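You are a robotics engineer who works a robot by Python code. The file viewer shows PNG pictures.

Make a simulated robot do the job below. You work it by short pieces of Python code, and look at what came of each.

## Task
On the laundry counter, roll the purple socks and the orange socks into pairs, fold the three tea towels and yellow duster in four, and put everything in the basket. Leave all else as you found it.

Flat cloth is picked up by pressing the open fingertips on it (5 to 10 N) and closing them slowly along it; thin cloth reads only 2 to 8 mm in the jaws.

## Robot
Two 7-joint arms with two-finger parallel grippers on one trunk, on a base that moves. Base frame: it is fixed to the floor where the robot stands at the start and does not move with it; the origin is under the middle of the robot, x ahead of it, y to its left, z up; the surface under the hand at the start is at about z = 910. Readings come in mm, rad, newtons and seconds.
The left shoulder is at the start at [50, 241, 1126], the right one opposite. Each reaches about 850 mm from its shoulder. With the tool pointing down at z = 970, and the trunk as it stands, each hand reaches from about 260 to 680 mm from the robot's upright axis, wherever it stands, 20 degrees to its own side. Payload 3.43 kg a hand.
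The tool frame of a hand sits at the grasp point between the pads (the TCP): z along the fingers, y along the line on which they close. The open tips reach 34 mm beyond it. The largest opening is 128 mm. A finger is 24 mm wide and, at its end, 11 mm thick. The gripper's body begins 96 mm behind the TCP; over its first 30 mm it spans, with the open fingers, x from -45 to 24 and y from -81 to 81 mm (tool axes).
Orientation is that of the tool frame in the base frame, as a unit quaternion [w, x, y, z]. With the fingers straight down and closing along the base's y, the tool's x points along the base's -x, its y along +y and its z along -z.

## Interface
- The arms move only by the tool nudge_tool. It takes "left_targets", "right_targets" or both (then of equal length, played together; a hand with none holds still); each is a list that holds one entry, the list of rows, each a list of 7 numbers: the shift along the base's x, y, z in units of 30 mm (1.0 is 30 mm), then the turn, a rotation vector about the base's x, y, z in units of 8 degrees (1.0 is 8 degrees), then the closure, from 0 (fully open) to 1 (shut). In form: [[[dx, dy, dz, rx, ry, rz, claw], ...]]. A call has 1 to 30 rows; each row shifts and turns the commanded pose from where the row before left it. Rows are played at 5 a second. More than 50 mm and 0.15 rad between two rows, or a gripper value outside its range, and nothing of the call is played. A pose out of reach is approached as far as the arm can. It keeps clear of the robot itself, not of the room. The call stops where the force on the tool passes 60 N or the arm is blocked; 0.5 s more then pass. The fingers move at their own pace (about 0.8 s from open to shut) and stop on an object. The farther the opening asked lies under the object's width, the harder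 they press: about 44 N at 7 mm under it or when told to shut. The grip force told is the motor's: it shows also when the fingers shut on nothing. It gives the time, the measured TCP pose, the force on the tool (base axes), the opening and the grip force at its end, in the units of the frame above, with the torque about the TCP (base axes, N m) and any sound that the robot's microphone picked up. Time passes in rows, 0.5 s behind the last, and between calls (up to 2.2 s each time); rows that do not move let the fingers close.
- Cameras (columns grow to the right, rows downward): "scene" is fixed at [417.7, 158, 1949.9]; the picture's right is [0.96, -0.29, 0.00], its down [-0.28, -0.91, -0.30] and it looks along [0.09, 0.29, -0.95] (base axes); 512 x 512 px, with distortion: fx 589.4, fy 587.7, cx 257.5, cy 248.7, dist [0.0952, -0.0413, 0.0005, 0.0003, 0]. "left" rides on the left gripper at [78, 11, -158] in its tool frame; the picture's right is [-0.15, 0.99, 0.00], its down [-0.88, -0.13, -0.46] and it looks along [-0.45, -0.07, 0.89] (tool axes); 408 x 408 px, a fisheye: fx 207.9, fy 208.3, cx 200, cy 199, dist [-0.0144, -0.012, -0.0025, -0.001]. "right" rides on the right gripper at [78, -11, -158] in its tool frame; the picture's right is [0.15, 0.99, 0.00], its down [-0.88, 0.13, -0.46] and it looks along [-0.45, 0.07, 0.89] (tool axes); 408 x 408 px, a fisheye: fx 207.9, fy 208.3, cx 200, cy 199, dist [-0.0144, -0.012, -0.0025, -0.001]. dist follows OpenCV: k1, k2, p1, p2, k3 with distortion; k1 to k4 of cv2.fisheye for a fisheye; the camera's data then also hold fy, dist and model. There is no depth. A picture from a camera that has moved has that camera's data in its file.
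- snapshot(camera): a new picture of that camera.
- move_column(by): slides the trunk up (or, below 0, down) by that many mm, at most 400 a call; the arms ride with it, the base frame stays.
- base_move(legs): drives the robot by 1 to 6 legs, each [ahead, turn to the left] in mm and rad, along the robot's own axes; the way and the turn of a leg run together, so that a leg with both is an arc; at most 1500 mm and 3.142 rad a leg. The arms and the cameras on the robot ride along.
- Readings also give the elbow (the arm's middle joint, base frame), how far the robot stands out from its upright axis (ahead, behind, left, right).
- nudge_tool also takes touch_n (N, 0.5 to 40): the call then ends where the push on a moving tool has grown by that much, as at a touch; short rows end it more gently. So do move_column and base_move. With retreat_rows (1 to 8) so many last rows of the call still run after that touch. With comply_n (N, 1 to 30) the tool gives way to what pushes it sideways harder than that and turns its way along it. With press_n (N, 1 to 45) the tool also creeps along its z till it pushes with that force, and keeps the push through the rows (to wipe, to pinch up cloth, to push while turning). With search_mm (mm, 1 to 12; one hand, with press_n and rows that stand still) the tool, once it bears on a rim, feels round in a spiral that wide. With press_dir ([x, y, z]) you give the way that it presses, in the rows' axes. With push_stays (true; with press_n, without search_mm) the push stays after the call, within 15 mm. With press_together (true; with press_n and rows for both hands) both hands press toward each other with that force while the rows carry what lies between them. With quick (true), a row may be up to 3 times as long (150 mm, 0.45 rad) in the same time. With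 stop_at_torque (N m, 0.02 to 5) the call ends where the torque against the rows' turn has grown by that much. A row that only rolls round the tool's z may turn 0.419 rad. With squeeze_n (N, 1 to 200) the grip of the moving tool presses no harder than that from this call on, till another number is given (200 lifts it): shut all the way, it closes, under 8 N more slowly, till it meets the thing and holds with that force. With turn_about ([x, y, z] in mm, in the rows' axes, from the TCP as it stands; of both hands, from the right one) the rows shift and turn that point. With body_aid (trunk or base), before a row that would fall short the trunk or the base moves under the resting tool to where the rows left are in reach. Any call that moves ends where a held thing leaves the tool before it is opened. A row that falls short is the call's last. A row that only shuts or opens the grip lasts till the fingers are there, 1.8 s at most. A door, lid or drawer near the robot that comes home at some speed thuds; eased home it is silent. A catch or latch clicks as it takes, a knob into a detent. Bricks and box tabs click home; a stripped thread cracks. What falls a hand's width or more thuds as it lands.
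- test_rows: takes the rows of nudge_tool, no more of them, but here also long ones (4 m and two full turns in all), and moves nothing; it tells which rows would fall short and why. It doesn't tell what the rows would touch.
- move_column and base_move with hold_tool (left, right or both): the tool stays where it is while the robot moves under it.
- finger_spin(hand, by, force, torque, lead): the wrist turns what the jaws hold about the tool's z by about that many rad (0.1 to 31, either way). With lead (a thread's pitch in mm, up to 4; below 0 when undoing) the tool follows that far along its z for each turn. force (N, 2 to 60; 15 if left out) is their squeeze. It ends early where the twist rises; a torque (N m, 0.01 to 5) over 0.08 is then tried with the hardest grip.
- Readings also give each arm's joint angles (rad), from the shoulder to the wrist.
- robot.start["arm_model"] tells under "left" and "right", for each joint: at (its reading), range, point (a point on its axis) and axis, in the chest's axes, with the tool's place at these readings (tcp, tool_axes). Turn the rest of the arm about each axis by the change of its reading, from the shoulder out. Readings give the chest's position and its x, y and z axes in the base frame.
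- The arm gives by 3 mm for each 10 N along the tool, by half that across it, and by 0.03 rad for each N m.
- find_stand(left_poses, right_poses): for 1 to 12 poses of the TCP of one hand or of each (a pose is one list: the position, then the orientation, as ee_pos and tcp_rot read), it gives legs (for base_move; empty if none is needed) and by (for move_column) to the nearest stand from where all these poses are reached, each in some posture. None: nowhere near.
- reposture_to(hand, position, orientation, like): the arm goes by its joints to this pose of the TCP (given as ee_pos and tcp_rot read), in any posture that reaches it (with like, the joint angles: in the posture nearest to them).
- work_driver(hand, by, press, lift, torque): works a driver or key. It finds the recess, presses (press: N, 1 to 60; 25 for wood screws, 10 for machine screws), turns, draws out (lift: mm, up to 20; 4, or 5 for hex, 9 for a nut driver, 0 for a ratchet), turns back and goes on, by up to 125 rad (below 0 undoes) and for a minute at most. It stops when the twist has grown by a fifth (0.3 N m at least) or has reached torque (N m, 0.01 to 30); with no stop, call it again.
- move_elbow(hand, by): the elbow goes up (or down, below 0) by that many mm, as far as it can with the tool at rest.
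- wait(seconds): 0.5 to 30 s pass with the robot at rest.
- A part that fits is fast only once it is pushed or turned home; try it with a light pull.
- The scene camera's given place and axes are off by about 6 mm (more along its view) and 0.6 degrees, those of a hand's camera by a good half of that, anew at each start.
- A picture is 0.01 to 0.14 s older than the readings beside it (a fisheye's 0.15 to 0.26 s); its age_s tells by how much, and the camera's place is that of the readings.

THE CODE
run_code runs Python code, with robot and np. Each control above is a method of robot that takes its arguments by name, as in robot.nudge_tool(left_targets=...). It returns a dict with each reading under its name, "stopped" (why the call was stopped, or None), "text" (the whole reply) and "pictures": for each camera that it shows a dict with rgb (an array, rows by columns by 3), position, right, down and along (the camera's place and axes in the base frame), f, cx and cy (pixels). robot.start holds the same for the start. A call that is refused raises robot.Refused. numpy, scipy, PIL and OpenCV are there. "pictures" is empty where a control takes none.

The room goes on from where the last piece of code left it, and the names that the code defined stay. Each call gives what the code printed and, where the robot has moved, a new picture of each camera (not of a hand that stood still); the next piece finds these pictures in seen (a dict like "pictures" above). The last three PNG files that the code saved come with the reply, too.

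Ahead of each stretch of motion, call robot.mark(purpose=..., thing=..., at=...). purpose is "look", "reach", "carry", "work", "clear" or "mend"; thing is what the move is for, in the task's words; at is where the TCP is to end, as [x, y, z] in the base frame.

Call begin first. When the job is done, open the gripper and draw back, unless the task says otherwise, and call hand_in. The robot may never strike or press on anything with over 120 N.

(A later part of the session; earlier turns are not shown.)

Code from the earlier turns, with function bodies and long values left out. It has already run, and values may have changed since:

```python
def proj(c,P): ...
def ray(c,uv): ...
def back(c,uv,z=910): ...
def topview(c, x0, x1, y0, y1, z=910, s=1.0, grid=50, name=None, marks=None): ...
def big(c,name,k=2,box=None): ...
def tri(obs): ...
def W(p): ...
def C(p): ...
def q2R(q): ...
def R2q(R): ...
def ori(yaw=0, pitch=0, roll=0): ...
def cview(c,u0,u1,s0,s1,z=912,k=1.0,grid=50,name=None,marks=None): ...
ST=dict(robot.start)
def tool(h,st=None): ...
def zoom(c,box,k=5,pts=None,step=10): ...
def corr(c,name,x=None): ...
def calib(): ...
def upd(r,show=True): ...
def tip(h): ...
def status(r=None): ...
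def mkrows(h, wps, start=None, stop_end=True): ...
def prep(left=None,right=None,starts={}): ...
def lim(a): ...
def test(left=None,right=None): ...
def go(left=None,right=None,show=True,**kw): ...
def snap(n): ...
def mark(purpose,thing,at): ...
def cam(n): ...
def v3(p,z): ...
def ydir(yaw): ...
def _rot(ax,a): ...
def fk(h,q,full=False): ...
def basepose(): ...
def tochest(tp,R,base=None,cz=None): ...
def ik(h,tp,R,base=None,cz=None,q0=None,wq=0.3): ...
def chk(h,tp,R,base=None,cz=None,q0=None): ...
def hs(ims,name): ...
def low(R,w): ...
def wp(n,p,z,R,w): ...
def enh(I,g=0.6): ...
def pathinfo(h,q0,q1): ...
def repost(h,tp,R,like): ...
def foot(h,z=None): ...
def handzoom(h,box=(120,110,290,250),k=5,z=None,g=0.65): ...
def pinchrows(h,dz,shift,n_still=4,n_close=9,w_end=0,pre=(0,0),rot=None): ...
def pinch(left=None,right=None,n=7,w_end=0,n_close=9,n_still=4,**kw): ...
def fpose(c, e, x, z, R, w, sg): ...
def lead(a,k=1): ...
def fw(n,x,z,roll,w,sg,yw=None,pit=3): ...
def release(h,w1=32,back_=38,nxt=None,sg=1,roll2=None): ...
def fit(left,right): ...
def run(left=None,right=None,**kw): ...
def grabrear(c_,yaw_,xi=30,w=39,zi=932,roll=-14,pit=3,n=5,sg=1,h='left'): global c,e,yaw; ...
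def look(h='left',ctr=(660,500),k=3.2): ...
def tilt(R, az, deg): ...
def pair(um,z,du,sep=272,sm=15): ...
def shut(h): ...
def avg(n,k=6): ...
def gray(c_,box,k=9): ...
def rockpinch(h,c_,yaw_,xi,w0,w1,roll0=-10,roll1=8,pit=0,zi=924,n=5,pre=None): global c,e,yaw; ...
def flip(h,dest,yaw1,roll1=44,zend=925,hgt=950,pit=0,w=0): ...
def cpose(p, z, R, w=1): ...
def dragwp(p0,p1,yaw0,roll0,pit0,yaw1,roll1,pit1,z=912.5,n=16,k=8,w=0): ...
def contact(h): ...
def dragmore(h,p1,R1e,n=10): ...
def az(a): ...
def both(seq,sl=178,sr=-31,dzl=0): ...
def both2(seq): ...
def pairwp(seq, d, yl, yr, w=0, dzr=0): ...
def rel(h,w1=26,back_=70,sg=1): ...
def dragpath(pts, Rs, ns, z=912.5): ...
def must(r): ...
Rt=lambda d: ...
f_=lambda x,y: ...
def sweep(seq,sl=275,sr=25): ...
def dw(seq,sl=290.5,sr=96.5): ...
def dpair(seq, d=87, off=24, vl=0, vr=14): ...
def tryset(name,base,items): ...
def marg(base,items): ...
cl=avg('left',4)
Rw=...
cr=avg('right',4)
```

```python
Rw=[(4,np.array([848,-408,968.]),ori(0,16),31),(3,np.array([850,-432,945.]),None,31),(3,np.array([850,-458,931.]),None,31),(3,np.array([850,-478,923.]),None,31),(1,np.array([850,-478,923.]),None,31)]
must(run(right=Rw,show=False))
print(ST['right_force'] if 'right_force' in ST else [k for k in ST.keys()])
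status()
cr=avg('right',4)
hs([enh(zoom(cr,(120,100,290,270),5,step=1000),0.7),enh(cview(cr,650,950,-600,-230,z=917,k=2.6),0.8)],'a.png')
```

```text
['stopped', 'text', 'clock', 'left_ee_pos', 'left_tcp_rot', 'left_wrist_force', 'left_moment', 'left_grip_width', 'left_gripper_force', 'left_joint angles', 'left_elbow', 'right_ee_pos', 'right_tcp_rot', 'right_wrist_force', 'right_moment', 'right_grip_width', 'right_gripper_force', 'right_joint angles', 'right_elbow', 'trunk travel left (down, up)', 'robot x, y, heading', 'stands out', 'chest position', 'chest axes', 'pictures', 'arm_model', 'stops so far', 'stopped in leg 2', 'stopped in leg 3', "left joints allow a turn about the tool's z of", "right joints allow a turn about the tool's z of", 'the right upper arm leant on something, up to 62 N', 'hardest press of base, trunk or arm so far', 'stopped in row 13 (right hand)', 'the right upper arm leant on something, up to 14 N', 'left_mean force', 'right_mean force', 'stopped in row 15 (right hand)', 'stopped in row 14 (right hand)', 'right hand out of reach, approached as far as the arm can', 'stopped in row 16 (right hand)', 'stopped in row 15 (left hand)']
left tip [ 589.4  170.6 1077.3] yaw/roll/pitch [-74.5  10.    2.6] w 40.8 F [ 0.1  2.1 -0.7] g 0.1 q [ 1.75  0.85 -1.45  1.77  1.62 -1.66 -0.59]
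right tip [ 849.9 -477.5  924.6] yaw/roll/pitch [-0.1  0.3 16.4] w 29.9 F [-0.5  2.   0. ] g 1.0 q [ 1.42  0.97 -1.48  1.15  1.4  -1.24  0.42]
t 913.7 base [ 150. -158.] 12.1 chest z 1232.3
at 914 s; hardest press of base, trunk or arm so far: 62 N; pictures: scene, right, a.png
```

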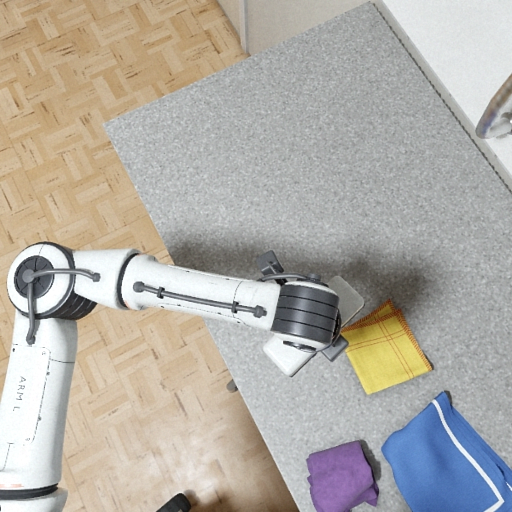

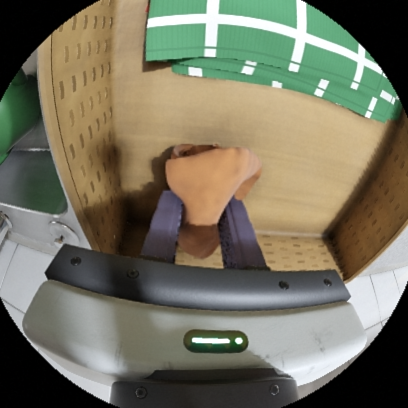

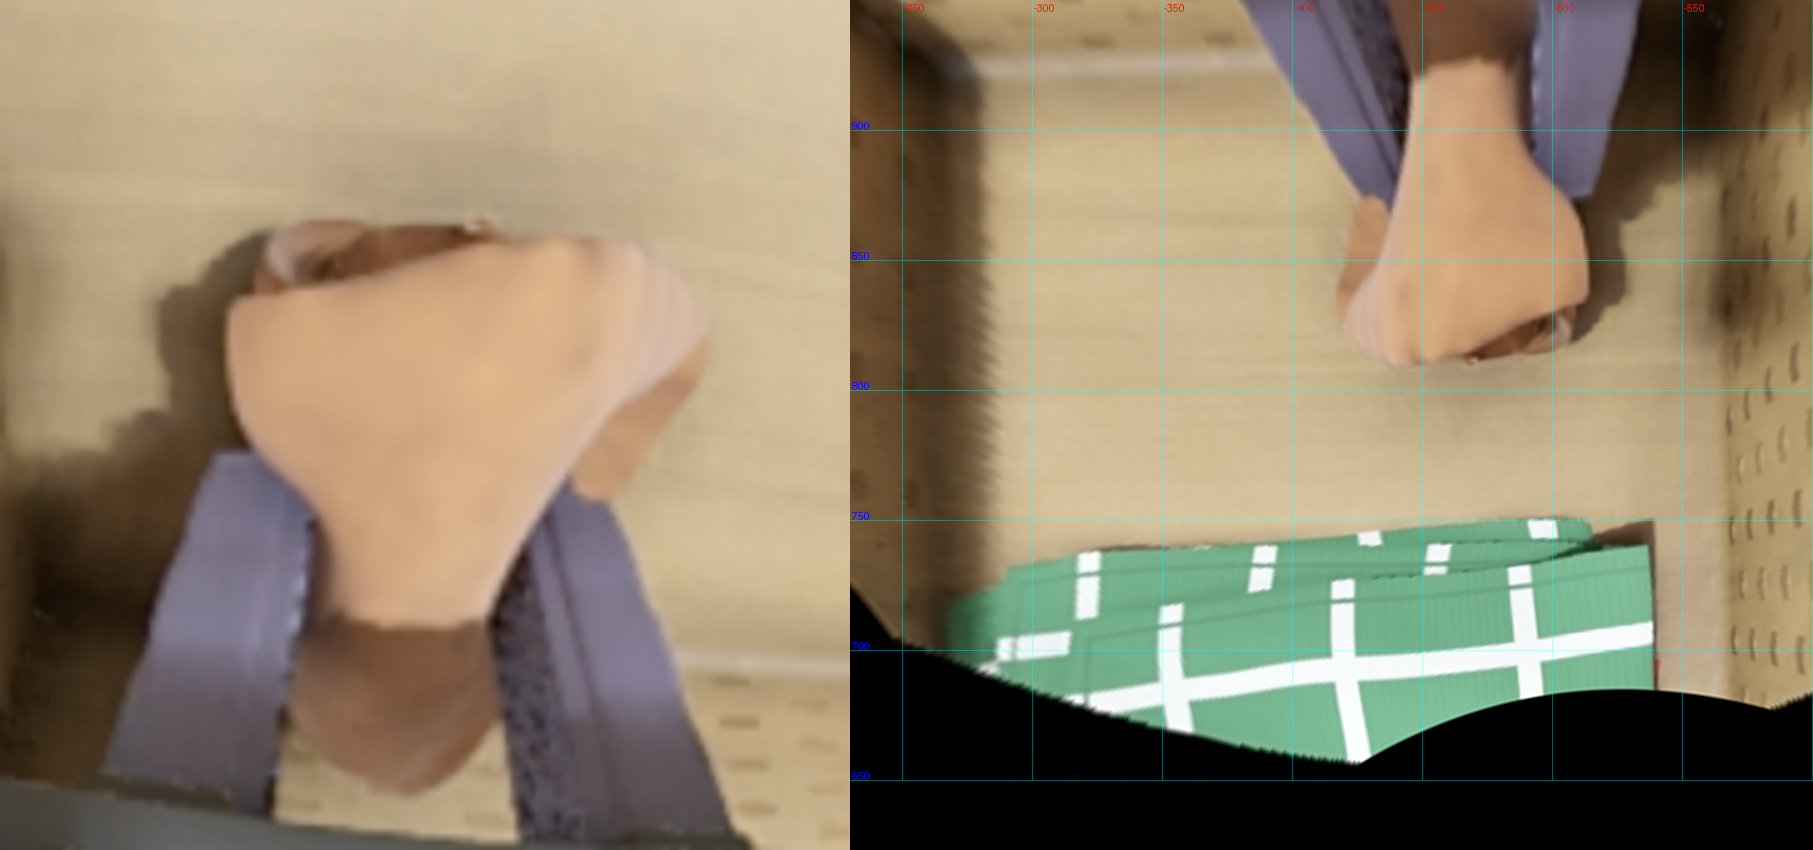

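```python
mark('clear','orange socks',(815,-460,1040))
Rw=[(6,np.array([850,-476,929.]),None,90),(2,np.array([849,-476,933.]),None,100),(3,np.array([835,-474,985.]),None,102),(3,np.array([820,-455,1040.]),None,110)]
must(run(right=Rw))
cr=avg('right',4)
hs([enh(zoom(cr,(120,100,290,270),5,step=1000),0.7),enh(cview(cr,650,950,-600,-230,z=925,k=2.6),0.8)],'a.png')
```

```text
| right joints allow a turn about the tool's z of: [2.443, -3.491]
  | hardest press of base, trunk or arm so far: 62 N
  | stops so far: 3
left tip [ 589.6  170.6 1077.2] yaw/roll/pitch [-74.5  10.    2.6] w 40.8 F [ 0.3  2.1 -0.7] g 0.2 q [ 1.75  0.85 -1.45  1.77  1.62 -1.66 -0.59]
right tip [ 820.2 -455.2 1039.6] yaw/roll/pitch [ 0.1  0.3 16.3] w 110.0 F [ 0.2  0.9 -0.4] g 0.1 q [ 1.6   1.02 -1.39  1.34  1.4  -1.52  0.52]
t 927.9 base [ 150. -158.] 12.1 chest z 1232.2
at 928 s; hardest press of base, trunk or arm so far: 62 N; pictures: scene, right, a.png
```

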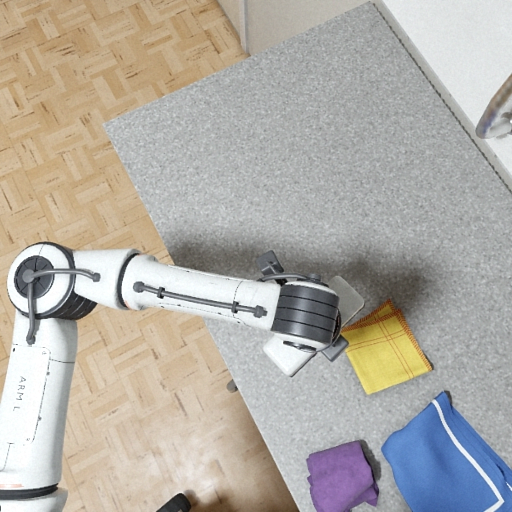

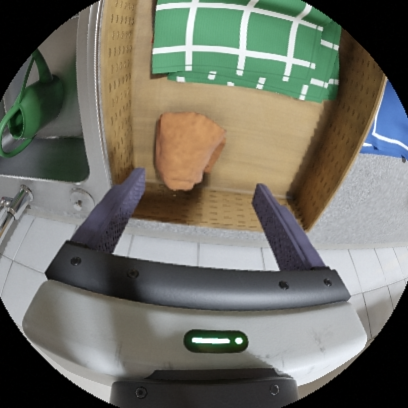

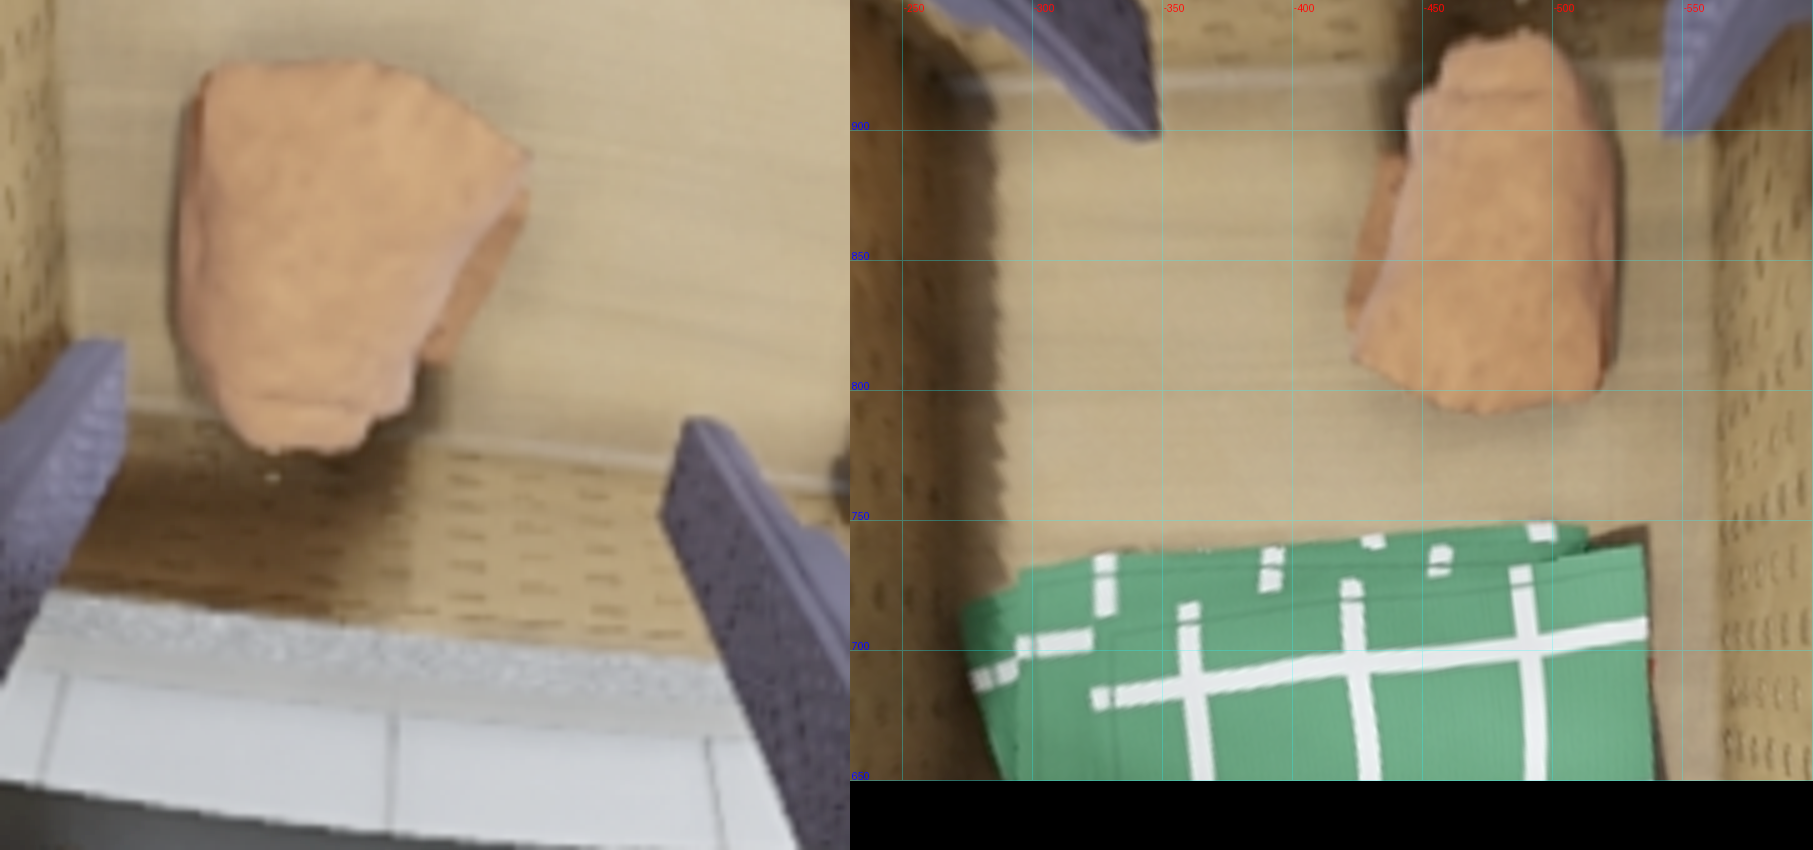

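```python
for y,p,r in [(5,0,0),(5,10,0),(10,10,0),(5,10,4),(5,15,0),(10,5,0)]:
    for z in (1000,915):
        q,e=ik('right',(527,-25,z),ori(y,p,r),q0=[1.45,0.3,-1.5,1.7,1.3,-1.5,1.3]); print(y,p,r,z,q.round(2),round(e,1))
```

```text
5 0 0 1000 [ 1.54  0.08 -1.42  1.6   1.55 -1.72  1.64] 0.0
5 0 0 915 [ 1.39  0.08 -1.52  1.59  1.39 -1.61  1.62] 0.0
5 10 0 1000 [ 1.56  0.07 -1.46  1.74  1.41 -1.72  1.77] 0.0
5 10 0 915 [ 1.4   0.07 -1.57  1.73  1.23 -1.62  1.77] 0.0
10 10 0 1000 [ 1.56  0.08 -1.46  1.75  1.41 -1.7   1.69] 0.0
10 10 0 915 [ 1.4   0.09 -1.57  1.75  1.23 -1.6   1.69] 0.0
5 10 4 1000 [ 1.54  0.12 -1.44  1.8   1.39 -1.67  1.79] 0.0
5 10 4 915 [ 1.38  0.13 -1.55  1.8   1.2  -1.58  1.78] 0.0
5 15 0 1000 [ 1.57  0.06 -1.48  1.8   1.34 -1.74  1.84] 0.0
5 15 0 915 [ 1.4   0.06 -1.59  1.79  1.14 -1.65  1.84] 0.0
10 5 0 1000 [ 1.56  0.08 -1.44  1.68  1.48 -1.71  1.62] 0.0
10 5 0 915 [ 1.4   0.09 -1.55  1.67  1.32 -1.6   1.61] 0.0
at 928 s; hardest press of base, trunk or arm so far: 62 N; pictures: none, as the robot has not moved
```

```python
mark('reach','purple socks',(527,-25,916))
Rw=[(5,np.array([700,-300,1055.]),ori(2,14),120),(5,np.array([585,-130,1045.]),ori(5,12),126),(4,np.array([530,-28,995.]),ori(6,10),127)]
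must(run(right=Rw,ld=1))
cr=avg('right',5)
hs([enh(zoom(cr,(120,90,290,260),5,step=1000),0.7),enh(cview(cr,430,650,-150,100,z=925,k=3.8,marks=[C(p)[:2] for p in foot('right',925)]),0.8)],'a.png')
```

```text
| right joints allow a turn about the tool's z of: [1.222, -4.712]
  | hardest press of base, trunk or arm so far: 62 N
  | stops so far: 3
left tip [ 589.6  170.5 1077.3] yaw/roll/pitch [-74.5  10.    2.6] w 40.8 F [-0.7  1.9 -0.7] g 0.0 q [ 1.75  0.84 -1.45  1.77  1.62 -1.66 -0.59]
right tip [530.1 -28.9 994.2] yaw/roll/pitch [ 5.9 -0.4 10.2] w 125.6 F [-0.2 -0.2  0.1] g 0.0 q [ 1.61  0.1  -1.51  1.76  1.44 -1.67  1.77]
t 931.5 base [ 150. -158.] 12.1 chest z 1231.3
at 932 s; hardest press of base, trunk or arm so far: 62 N; pictures: scene, right, a.png
```

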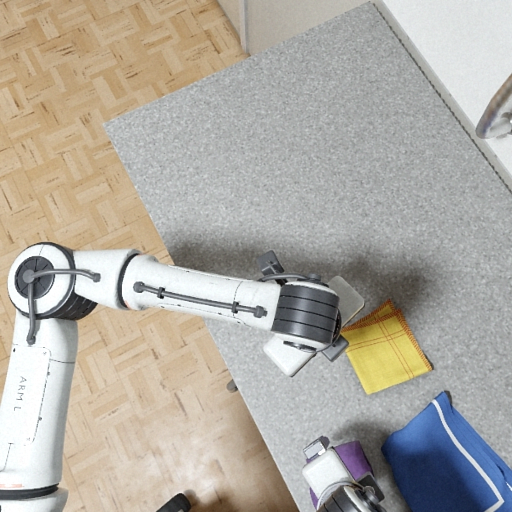

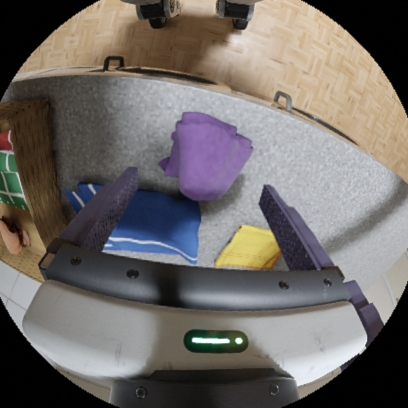

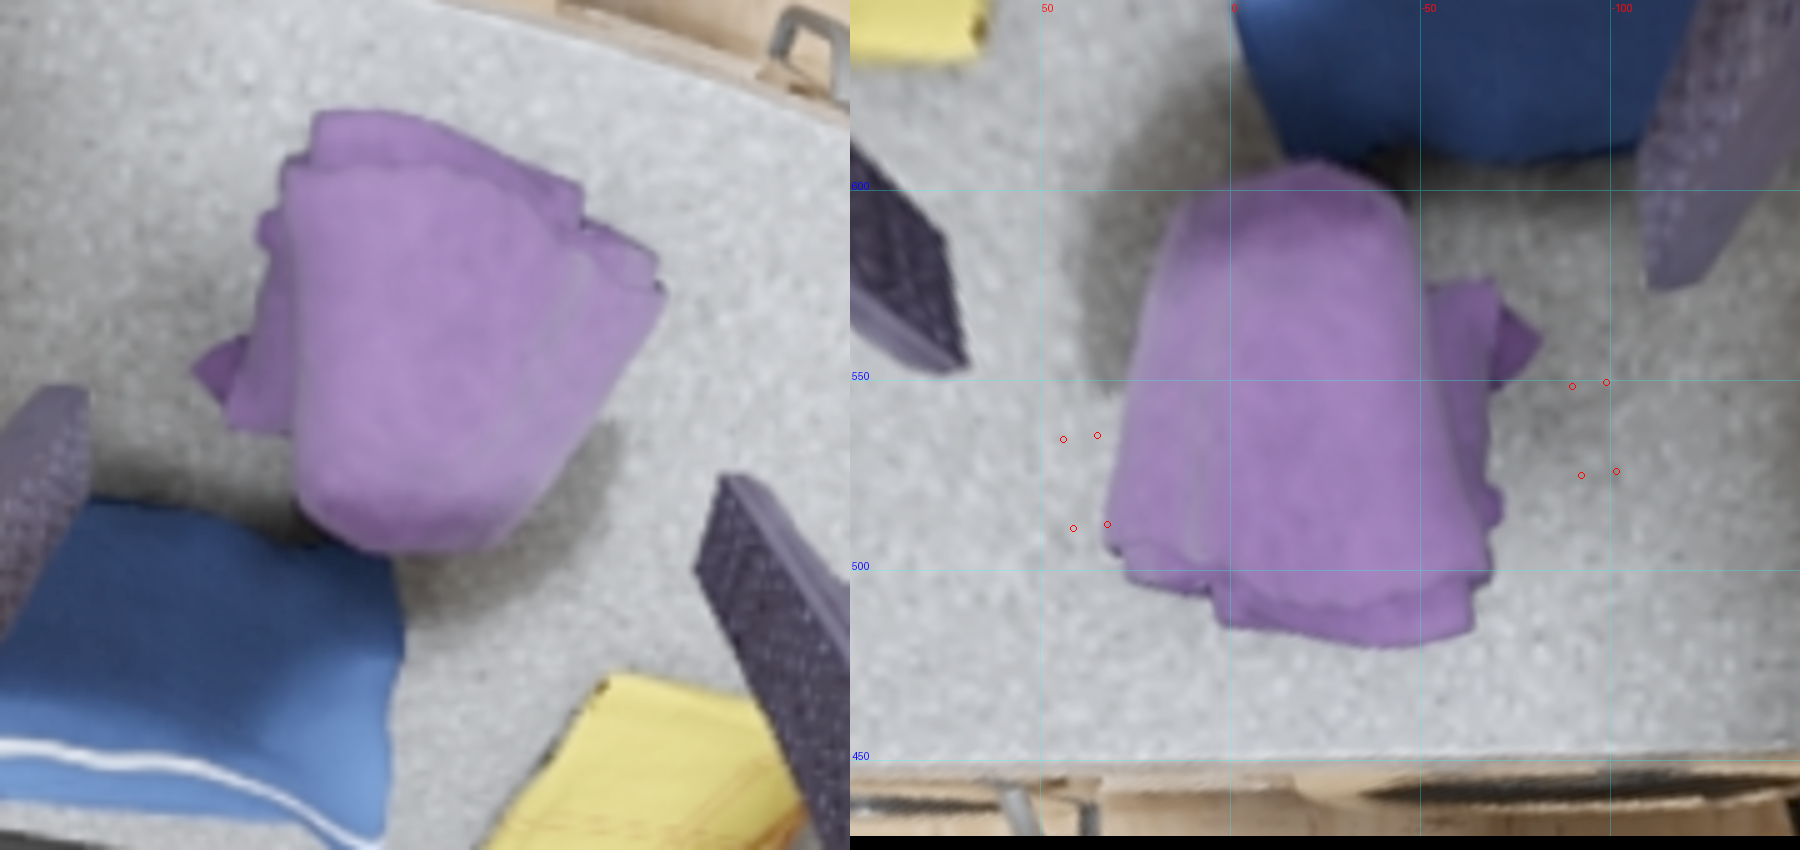

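```python
P=np.array([535,-19,915.0])
must(run(right=[(3,np.array([534,-20,950.]),ori(3,10),126),(3,P,None,126),(1,P,None,126),(8,P,None,42),(2,P,None,38),(1,P,None,38)],show=False))
status()
c1=avg('right',3)
mark('carry','purple socks',(850,-350,925))
must(run(right=[(3,P+[0,-2,30],None,38),(3,P+[5,-10,85],None,38)]))
cr=avg('right',4)
hs([enh(zoom(c1,(120,100,290,270),5,step=1000),0.7),enh(zoom(cr,(120,100,290,270),5,step=1000),0.7)],'a.png')
```

```text
left tip [ 589.5  170.6 1077.2] yaw/roll/pitch [-74.5  10.    2.6] w 40.8 F [-0.9  1.3 -0.4] g 0.0 q [ 1.75  0.85 -1.45  1.77  1.62 -1.66 -0.59]
right tip [535.  -18.9 915.7] yaw/roll/pitch [ 3.3  0.2 10.1] w 37.7 F [-0.9  0.7  1.5] g 2.2 q [ 1.48  0.07 -1.64  1.7   1.3  -1.54  1.81]
t 938.0 base [ 150. -158.] 12.1 chest z 1232.3
  | right joints allow a turn about the tool's z of: [1.222, -4.712]
  | hardest press of base, trunk or arm so far: 62 N
  | stops so far: 3
left tip [ 589.6  170.6 1077.2] yaw/roll/pitch [-74.5  10.    2.6] w 40.8 F [-1.   1.4 -0.5] g 0.0 q [ 1.75  0.85 -1.45  1.77  1.62 -1.66 -0.59]
right tip [539.8 -28.8 999.4] yaw/roll/pitch [ 3.5  0.4 10. ] w 37.7 F [-0.9  0.2 -2.7] g 1.0 q [ 1.6   0.1  -1.5   1.74  1.44 -1.68  1.78]
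t 939.9 base [ 150. -158.] 12.1 chest z 1232.3
at 940 s; hardest press of base, trunk or arm so far: 62 N; pictures: scene, right, a.png
```

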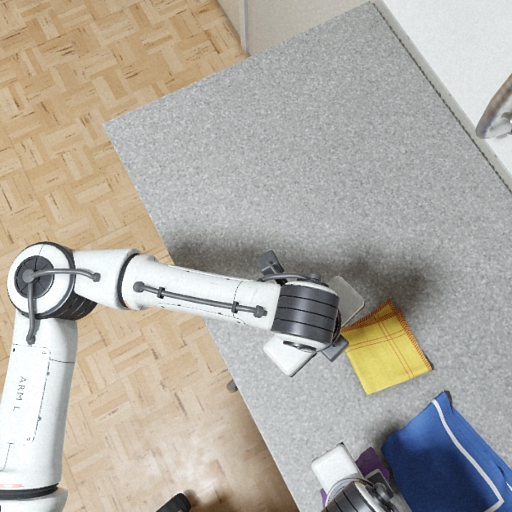

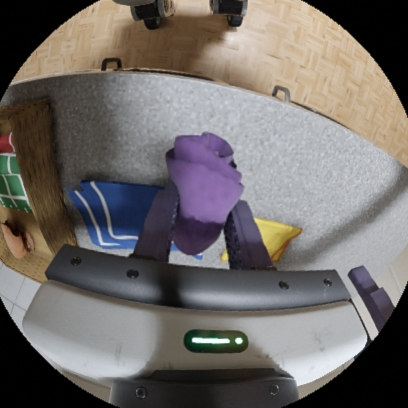

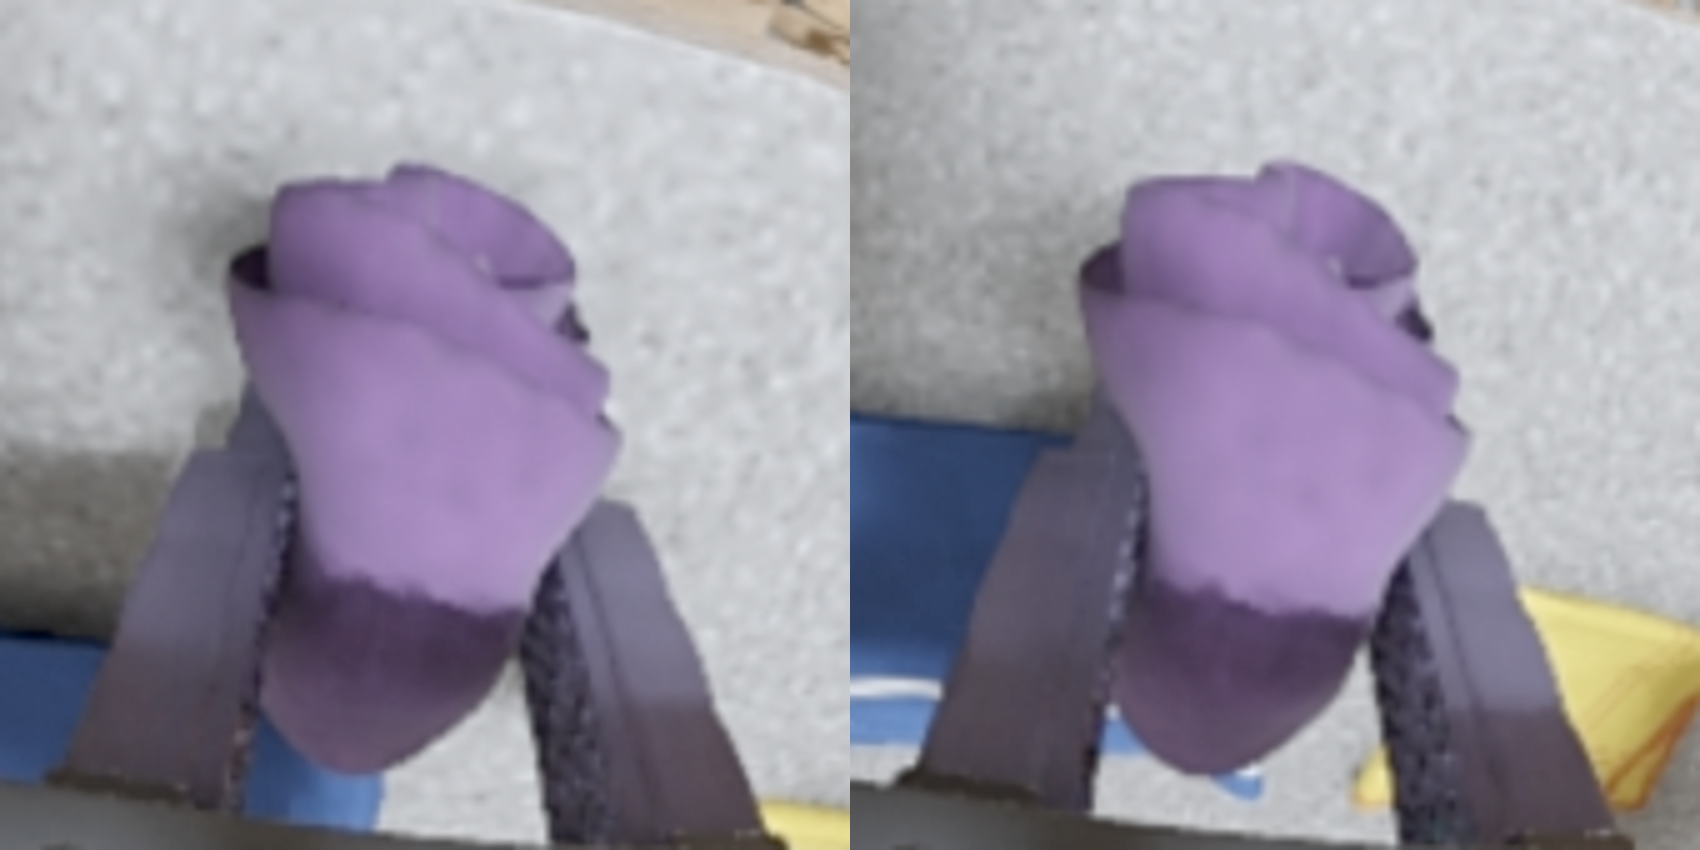

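```python
Rw=[(4,np.array([585,-110,1065.]),ori(3,11),37),(5,np.array([710,-290,1065.]),ori(1,12),37),(4,np.array([820,-380,1015.]),ori(0,12),37),(3,np.array([848,-380,962.]),ori(0,12),37),(2,np.array([850,-368,938.]),None,37),(3,np.array([850,-348,922.]),None,37),(1,np.array([850,-348,922.]),None,37)]
must(run(right=Rw,ld=1))
cr=avg('right',4)
hs([enh(zoom(cr,(120,100,290,270),5,step=1000),0.7),enh(cview(cr,650,950,-600,-230,z=917,k=2.6),0.8)],'a.png')
```

```text
| right joints allow a turn about the tool's z of: [2.443, -3.491]
  | hardest press of base, trunk or arm so far: 62 N
  | stops so far: 3
left tip [ 589.5  170.5 1077.3] yaw/roll/pitch [-74.5  10.    2.6] w 40.8 F [-0.2  1.  -1.6] g 0.1 q [ 1.75  0.85 -1.45  1.77  1.62 -1.66 -0.59]
right tip [ 850.7 -348.3  922.3] yaw/roll/pitch [-0.3 -0.2 11.7] w 37.7 F [-0.8 -1.3  1.6] g 0.8 q [ 1.44  0.67 -1.47  1.06  1.35 -1.37  0.62]
t 945.1 base [ 150. -158.] 12.1 chest z 1232.3
at 946 s; hardest press of base, trunk or arm so far: 62 N; pictures: scene, right, a.png
```

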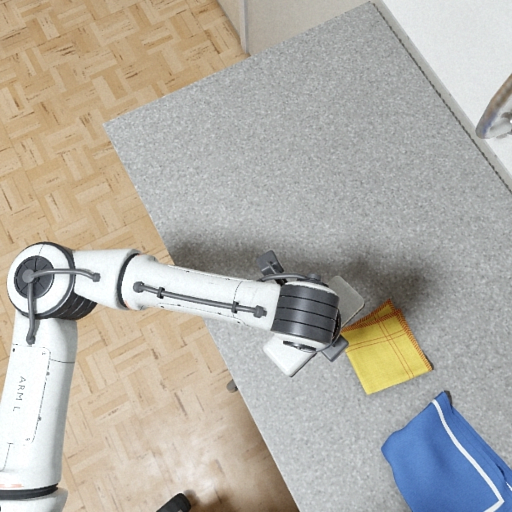

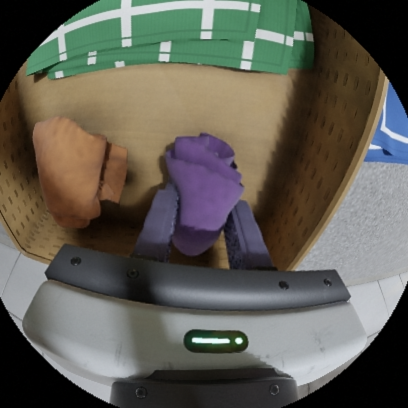

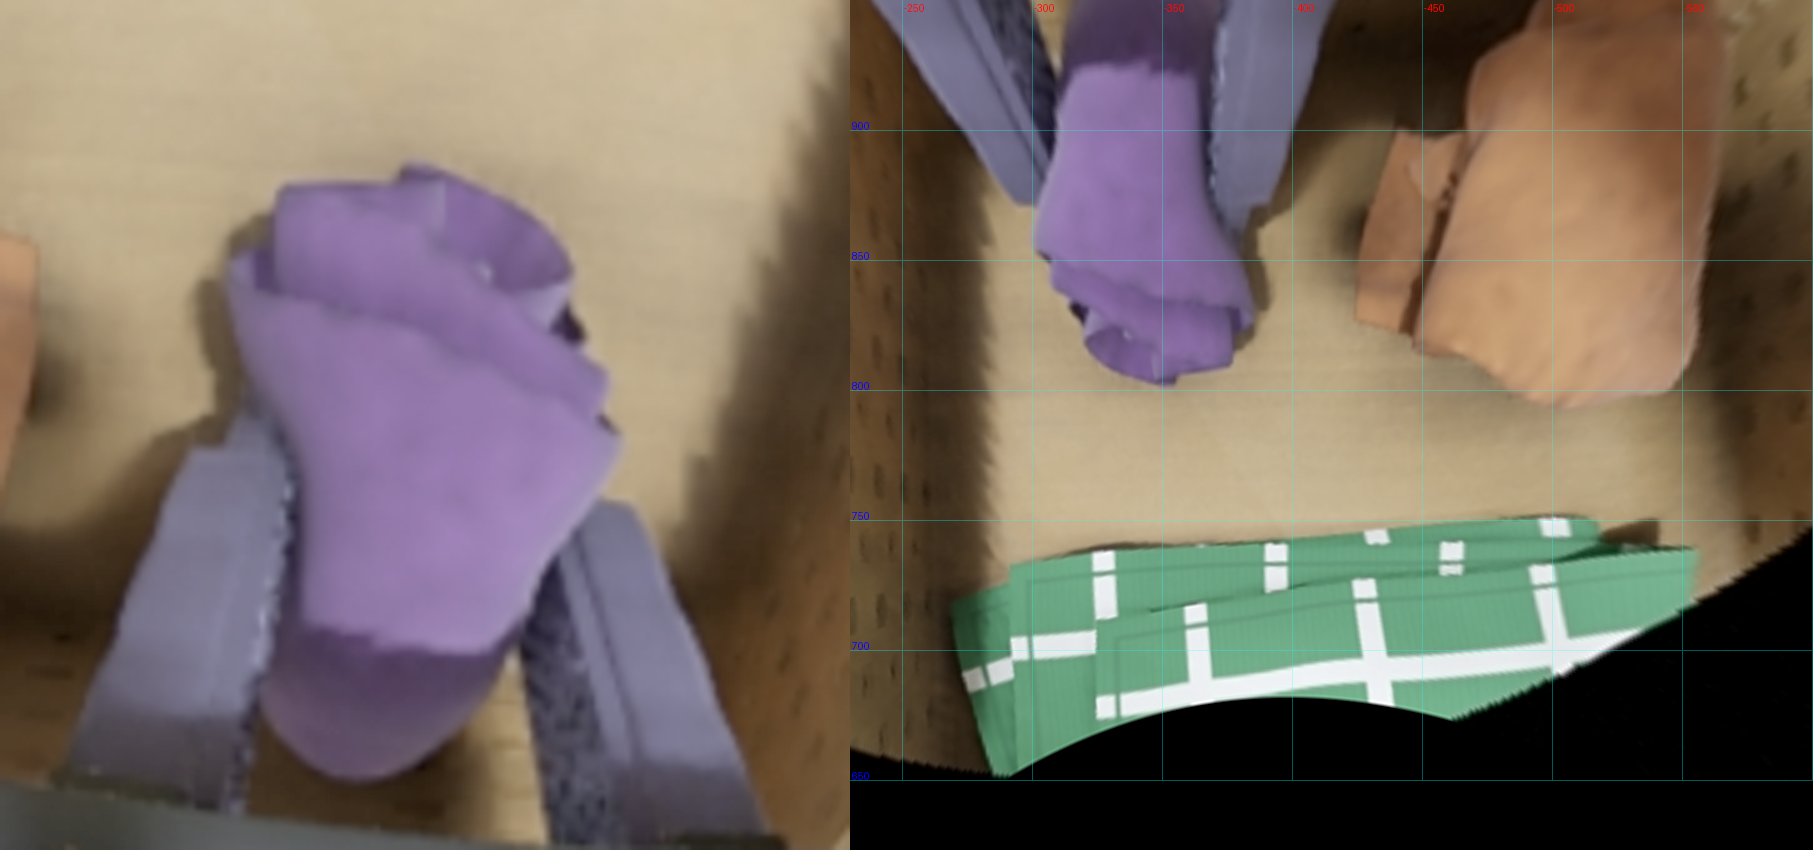

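```python
mark('clear','purple socks',(805,-345,1040))
Rw=[(6,np.array([850,-348,925.]),None,88),(2,np.array([849,-348,930.]),None,96),(3,np.array([838,-348,985.]),None,98),(3,np.array([805,-350,1045.]),None,98)]
must(run(right=Rw))
cr=avg('right',4)
hs([enh(zoom(cr,(100,90,290,260),5,step=1000),0.7),enh(cview(cr,650,950,-600,-230,z=925,k=2.6),0.8)],'a.png')
```

```text
| right joints allow a turn about the tool's z of: [2.269, -3.665]
  | hardest press of base, trunk or arm so far: 62 N
  | stops so far: 3
left tip [ 589.7  170.7 1077.2] yaw/roll/pitch [-74.5  10.    2.6] w 40.8 F [-0.3  1.2 -1.5] g 0.0 q [ 1.75  0.85 -1.45  1.77  1.62 -1.66 -0.59]
right tip [ 805.3 -349.1 1045.5] yaw/roll/pitch [-0.3 -0.2 11.9] w 98.8 F [ 0.3 -1.  -1.5] g 0.0 q [ 1.63  0.8  -1.42  1.33  1.42 -1.62  0.74]
t 949.2 base [ 150. -158.] 12.1 chest z 1232.3
at 949 s; hardest press of base, trunk or arm so far: 62 N; pictures: scene, right, a.png
```

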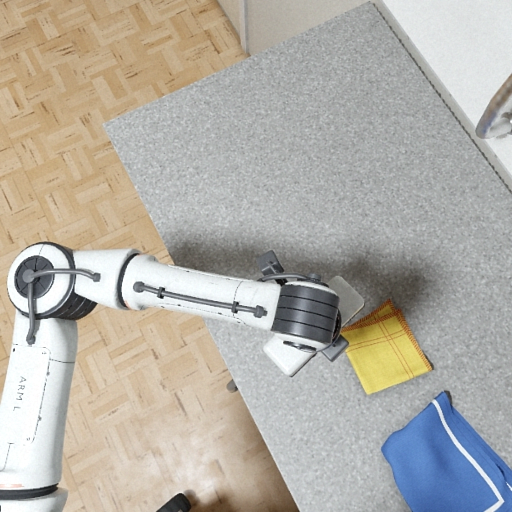

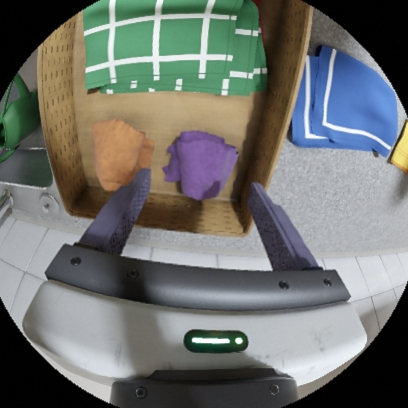

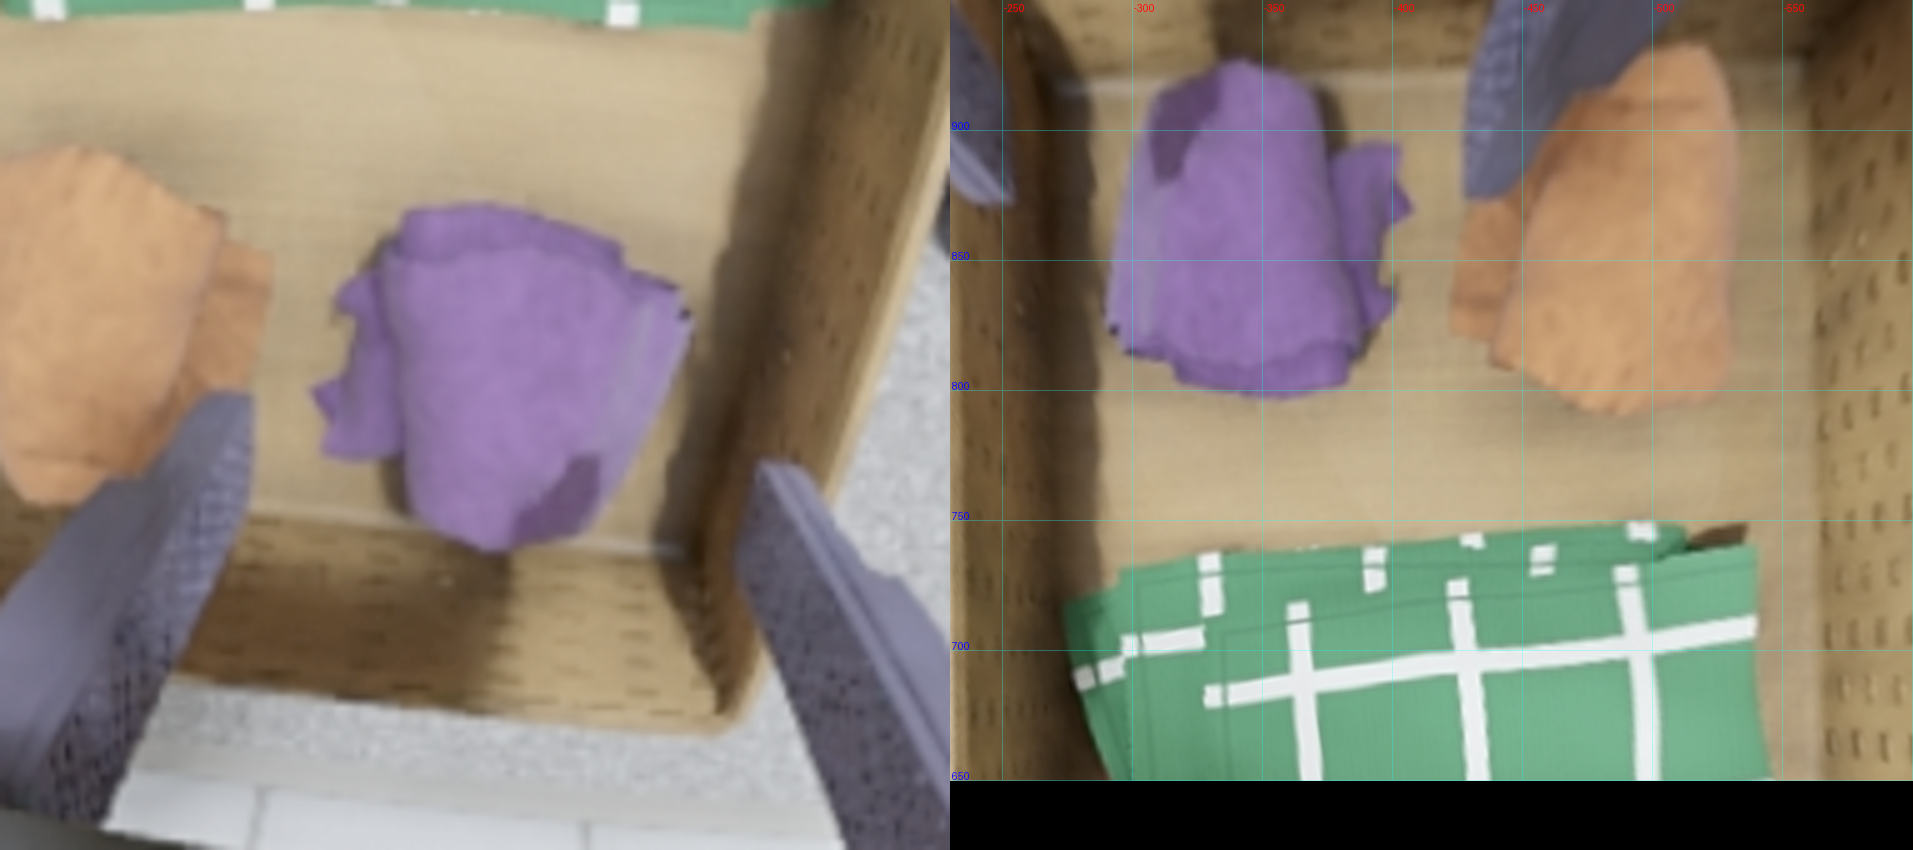

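```python
import linecache
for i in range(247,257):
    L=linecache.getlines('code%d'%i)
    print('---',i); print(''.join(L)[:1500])
cs=avg('scene',4)
hs([enh(cview(cr,560,830,-270,60,z=915,k=2.8),0.8),enh(cview(cs,560,830,-130,220,z=915,k=2.8),0.8)],'a.png')
```

```text
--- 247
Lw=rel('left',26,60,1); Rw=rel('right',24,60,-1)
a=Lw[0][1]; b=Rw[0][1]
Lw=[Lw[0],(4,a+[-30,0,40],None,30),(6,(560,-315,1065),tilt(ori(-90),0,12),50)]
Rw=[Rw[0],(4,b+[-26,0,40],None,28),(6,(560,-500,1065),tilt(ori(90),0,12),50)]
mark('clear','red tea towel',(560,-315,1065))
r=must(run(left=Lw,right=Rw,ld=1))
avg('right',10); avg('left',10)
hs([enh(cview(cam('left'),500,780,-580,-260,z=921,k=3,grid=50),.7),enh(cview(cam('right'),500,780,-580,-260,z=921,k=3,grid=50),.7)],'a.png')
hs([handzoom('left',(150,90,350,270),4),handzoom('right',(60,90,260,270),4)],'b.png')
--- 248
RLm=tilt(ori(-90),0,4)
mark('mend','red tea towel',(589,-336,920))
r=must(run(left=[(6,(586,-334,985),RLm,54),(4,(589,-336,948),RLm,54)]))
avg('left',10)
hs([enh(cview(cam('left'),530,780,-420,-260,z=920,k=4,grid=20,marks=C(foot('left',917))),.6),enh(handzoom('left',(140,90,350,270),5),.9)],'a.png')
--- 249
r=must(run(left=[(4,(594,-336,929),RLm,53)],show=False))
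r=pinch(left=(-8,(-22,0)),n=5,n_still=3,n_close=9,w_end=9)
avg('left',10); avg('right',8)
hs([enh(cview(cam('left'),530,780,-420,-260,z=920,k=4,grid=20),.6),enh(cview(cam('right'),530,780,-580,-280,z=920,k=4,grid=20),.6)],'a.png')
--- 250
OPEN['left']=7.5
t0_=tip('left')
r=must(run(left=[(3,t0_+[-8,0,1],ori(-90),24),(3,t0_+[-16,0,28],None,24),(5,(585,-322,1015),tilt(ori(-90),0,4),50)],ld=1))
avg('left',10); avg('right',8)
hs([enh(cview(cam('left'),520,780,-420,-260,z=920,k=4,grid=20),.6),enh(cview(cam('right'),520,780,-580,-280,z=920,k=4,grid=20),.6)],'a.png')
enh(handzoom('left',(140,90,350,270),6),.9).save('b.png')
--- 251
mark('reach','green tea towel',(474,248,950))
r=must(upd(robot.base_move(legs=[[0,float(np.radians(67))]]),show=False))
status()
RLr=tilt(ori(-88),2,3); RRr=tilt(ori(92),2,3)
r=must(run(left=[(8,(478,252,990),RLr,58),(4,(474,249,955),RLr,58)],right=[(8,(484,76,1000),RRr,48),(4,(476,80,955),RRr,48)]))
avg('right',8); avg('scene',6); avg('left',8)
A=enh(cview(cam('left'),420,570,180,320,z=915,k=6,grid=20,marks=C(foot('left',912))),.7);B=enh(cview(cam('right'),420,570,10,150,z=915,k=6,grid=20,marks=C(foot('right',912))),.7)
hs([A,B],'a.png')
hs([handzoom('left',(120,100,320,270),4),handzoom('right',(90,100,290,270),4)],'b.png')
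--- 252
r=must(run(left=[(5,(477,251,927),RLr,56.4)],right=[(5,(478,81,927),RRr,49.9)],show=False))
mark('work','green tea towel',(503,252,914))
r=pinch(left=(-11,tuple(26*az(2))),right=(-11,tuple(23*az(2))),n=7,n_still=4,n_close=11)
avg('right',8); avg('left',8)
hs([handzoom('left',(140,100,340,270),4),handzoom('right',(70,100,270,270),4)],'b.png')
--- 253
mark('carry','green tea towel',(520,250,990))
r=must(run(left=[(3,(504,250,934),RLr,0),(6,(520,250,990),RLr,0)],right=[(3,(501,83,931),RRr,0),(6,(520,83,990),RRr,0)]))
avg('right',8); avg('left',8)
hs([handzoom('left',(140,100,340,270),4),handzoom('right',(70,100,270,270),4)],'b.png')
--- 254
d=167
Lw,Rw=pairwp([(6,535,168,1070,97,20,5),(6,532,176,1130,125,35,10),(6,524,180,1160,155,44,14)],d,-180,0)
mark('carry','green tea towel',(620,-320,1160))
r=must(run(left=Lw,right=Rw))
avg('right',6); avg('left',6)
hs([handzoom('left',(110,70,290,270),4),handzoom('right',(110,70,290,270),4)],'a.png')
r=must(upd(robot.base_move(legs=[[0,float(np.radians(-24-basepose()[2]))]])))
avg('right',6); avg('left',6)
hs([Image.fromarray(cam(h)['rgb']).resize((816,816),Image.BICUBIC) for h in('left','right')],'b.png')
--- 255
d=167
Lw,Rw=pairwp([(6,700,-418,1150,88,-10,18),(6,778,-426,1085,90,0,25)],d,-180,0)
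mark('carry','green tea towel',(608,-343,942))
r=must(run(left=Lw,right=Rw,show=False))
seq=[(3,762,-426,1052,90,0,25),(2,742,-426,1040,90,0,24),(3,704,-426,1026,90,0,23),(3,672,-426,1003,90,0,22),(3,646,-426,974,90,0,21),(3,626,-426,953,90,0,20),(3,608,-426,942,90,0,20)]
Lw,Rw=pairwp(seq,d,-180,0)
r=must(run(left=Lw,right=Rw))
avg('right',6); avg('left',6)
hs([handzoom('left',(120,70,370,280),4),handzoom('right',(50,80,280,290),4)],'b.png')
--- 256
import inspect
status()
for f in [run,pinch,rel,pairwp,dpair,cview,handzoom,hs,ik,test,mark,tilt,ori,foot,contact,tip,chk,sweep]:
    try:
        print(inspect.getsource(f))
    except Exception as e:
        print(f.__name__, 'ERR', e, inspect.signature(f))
at 949 s; hardest press of base, trunk or arm so far: 62 N; pictures: a.png
```

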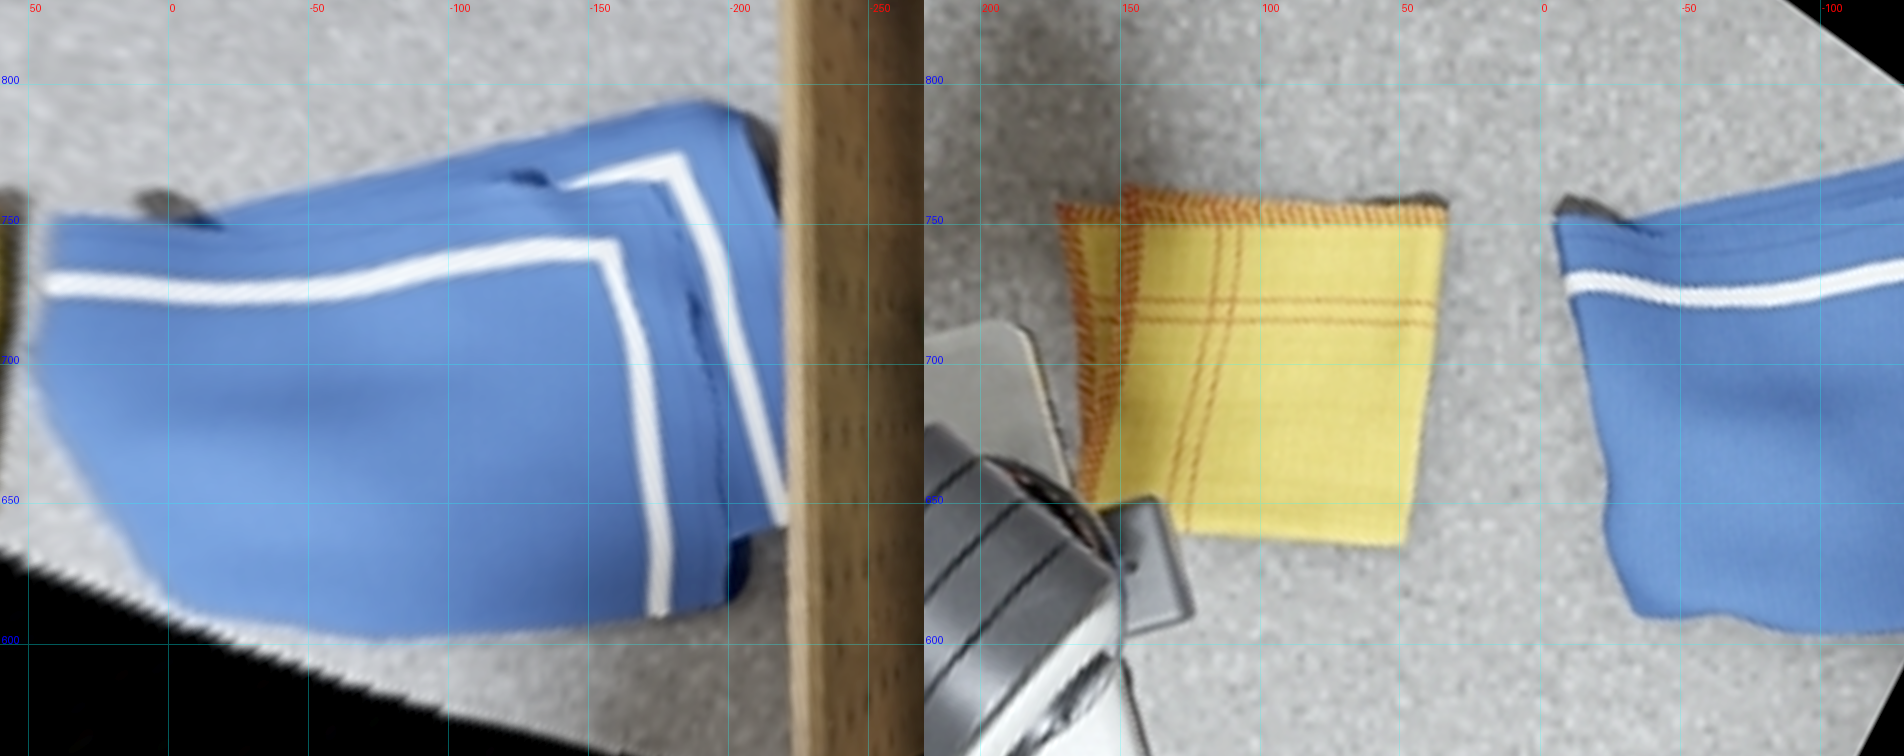

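```python
RLr=tilt(ori(-90),0,4); RRr=tilt(ori(90),0,4)
mark('reach','blue tea towel',(636,-113,955))
Lw=[(7,np.array([610,60,1045.]),tilt(ori(-83),0,7),56),(5,np.array([626,-25,1005.]),RLr,58),(3,np.array([631,-36,958.]),RLr,58)]
Rw=[(7,np.array([700,-245,1045.]),tilt(ori(55),0,7),70),(5,np.array([648,-192,1015.]),RRr,63),(3,np.array([641,-188,958.]),RRr,63)]
must(run(left=Lw,right=Rw,ld=1))
avg('right',8); avg('left',8)
A=enh(cview(cam('left'),570,720,-100,50,z=915,k=6,grid=20,marks=C(foot('left',912))),.7);B=enh(cview(cam('right'),570,720,-260,-110,z=915,k=6,grid=20,marks=C(foot('right',912))),.7)
hs([A,B],'a.png')
hs([handzoom('left',(120,100,320,270),4),handzoom('right',(90,100,290,270),4)],'b.png')
```

```text
| left joints allow a turn about the tool's z of: [2.443, -3.491]
  | right joints allow a turn about the tool's z of: [3.142, -2.793]
  | hardest press of base, trunk or arm so far: 62 N
  | stops so far: 3
left tip [631.6 -36.3 958. ] yaw/roll/pitch [-90.    3.6  -0.1] w 57.7 F [-1.3  0.6  0.7] g 0.0 q [ 1.58  0.22 -1.59  1.44  1.53 -1.52 -0.57]
right tip [ 640.4 -188.7  957.2] yaw/roll/pitch [90.  -4.1 -0.3] w 61.9 F [-1.   1.3  0.1] g 0.0 q [ 1.51  0.6  -1.5   1.77  1.45 -1.6  -0.19]
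t 953.8 base [ 150. -158.] 12.1 chest z 1231.2
at 954 s; hardest press of base, trunk or arm so far: 62 N; pictures: scene, right, left, a.png, b.png
```

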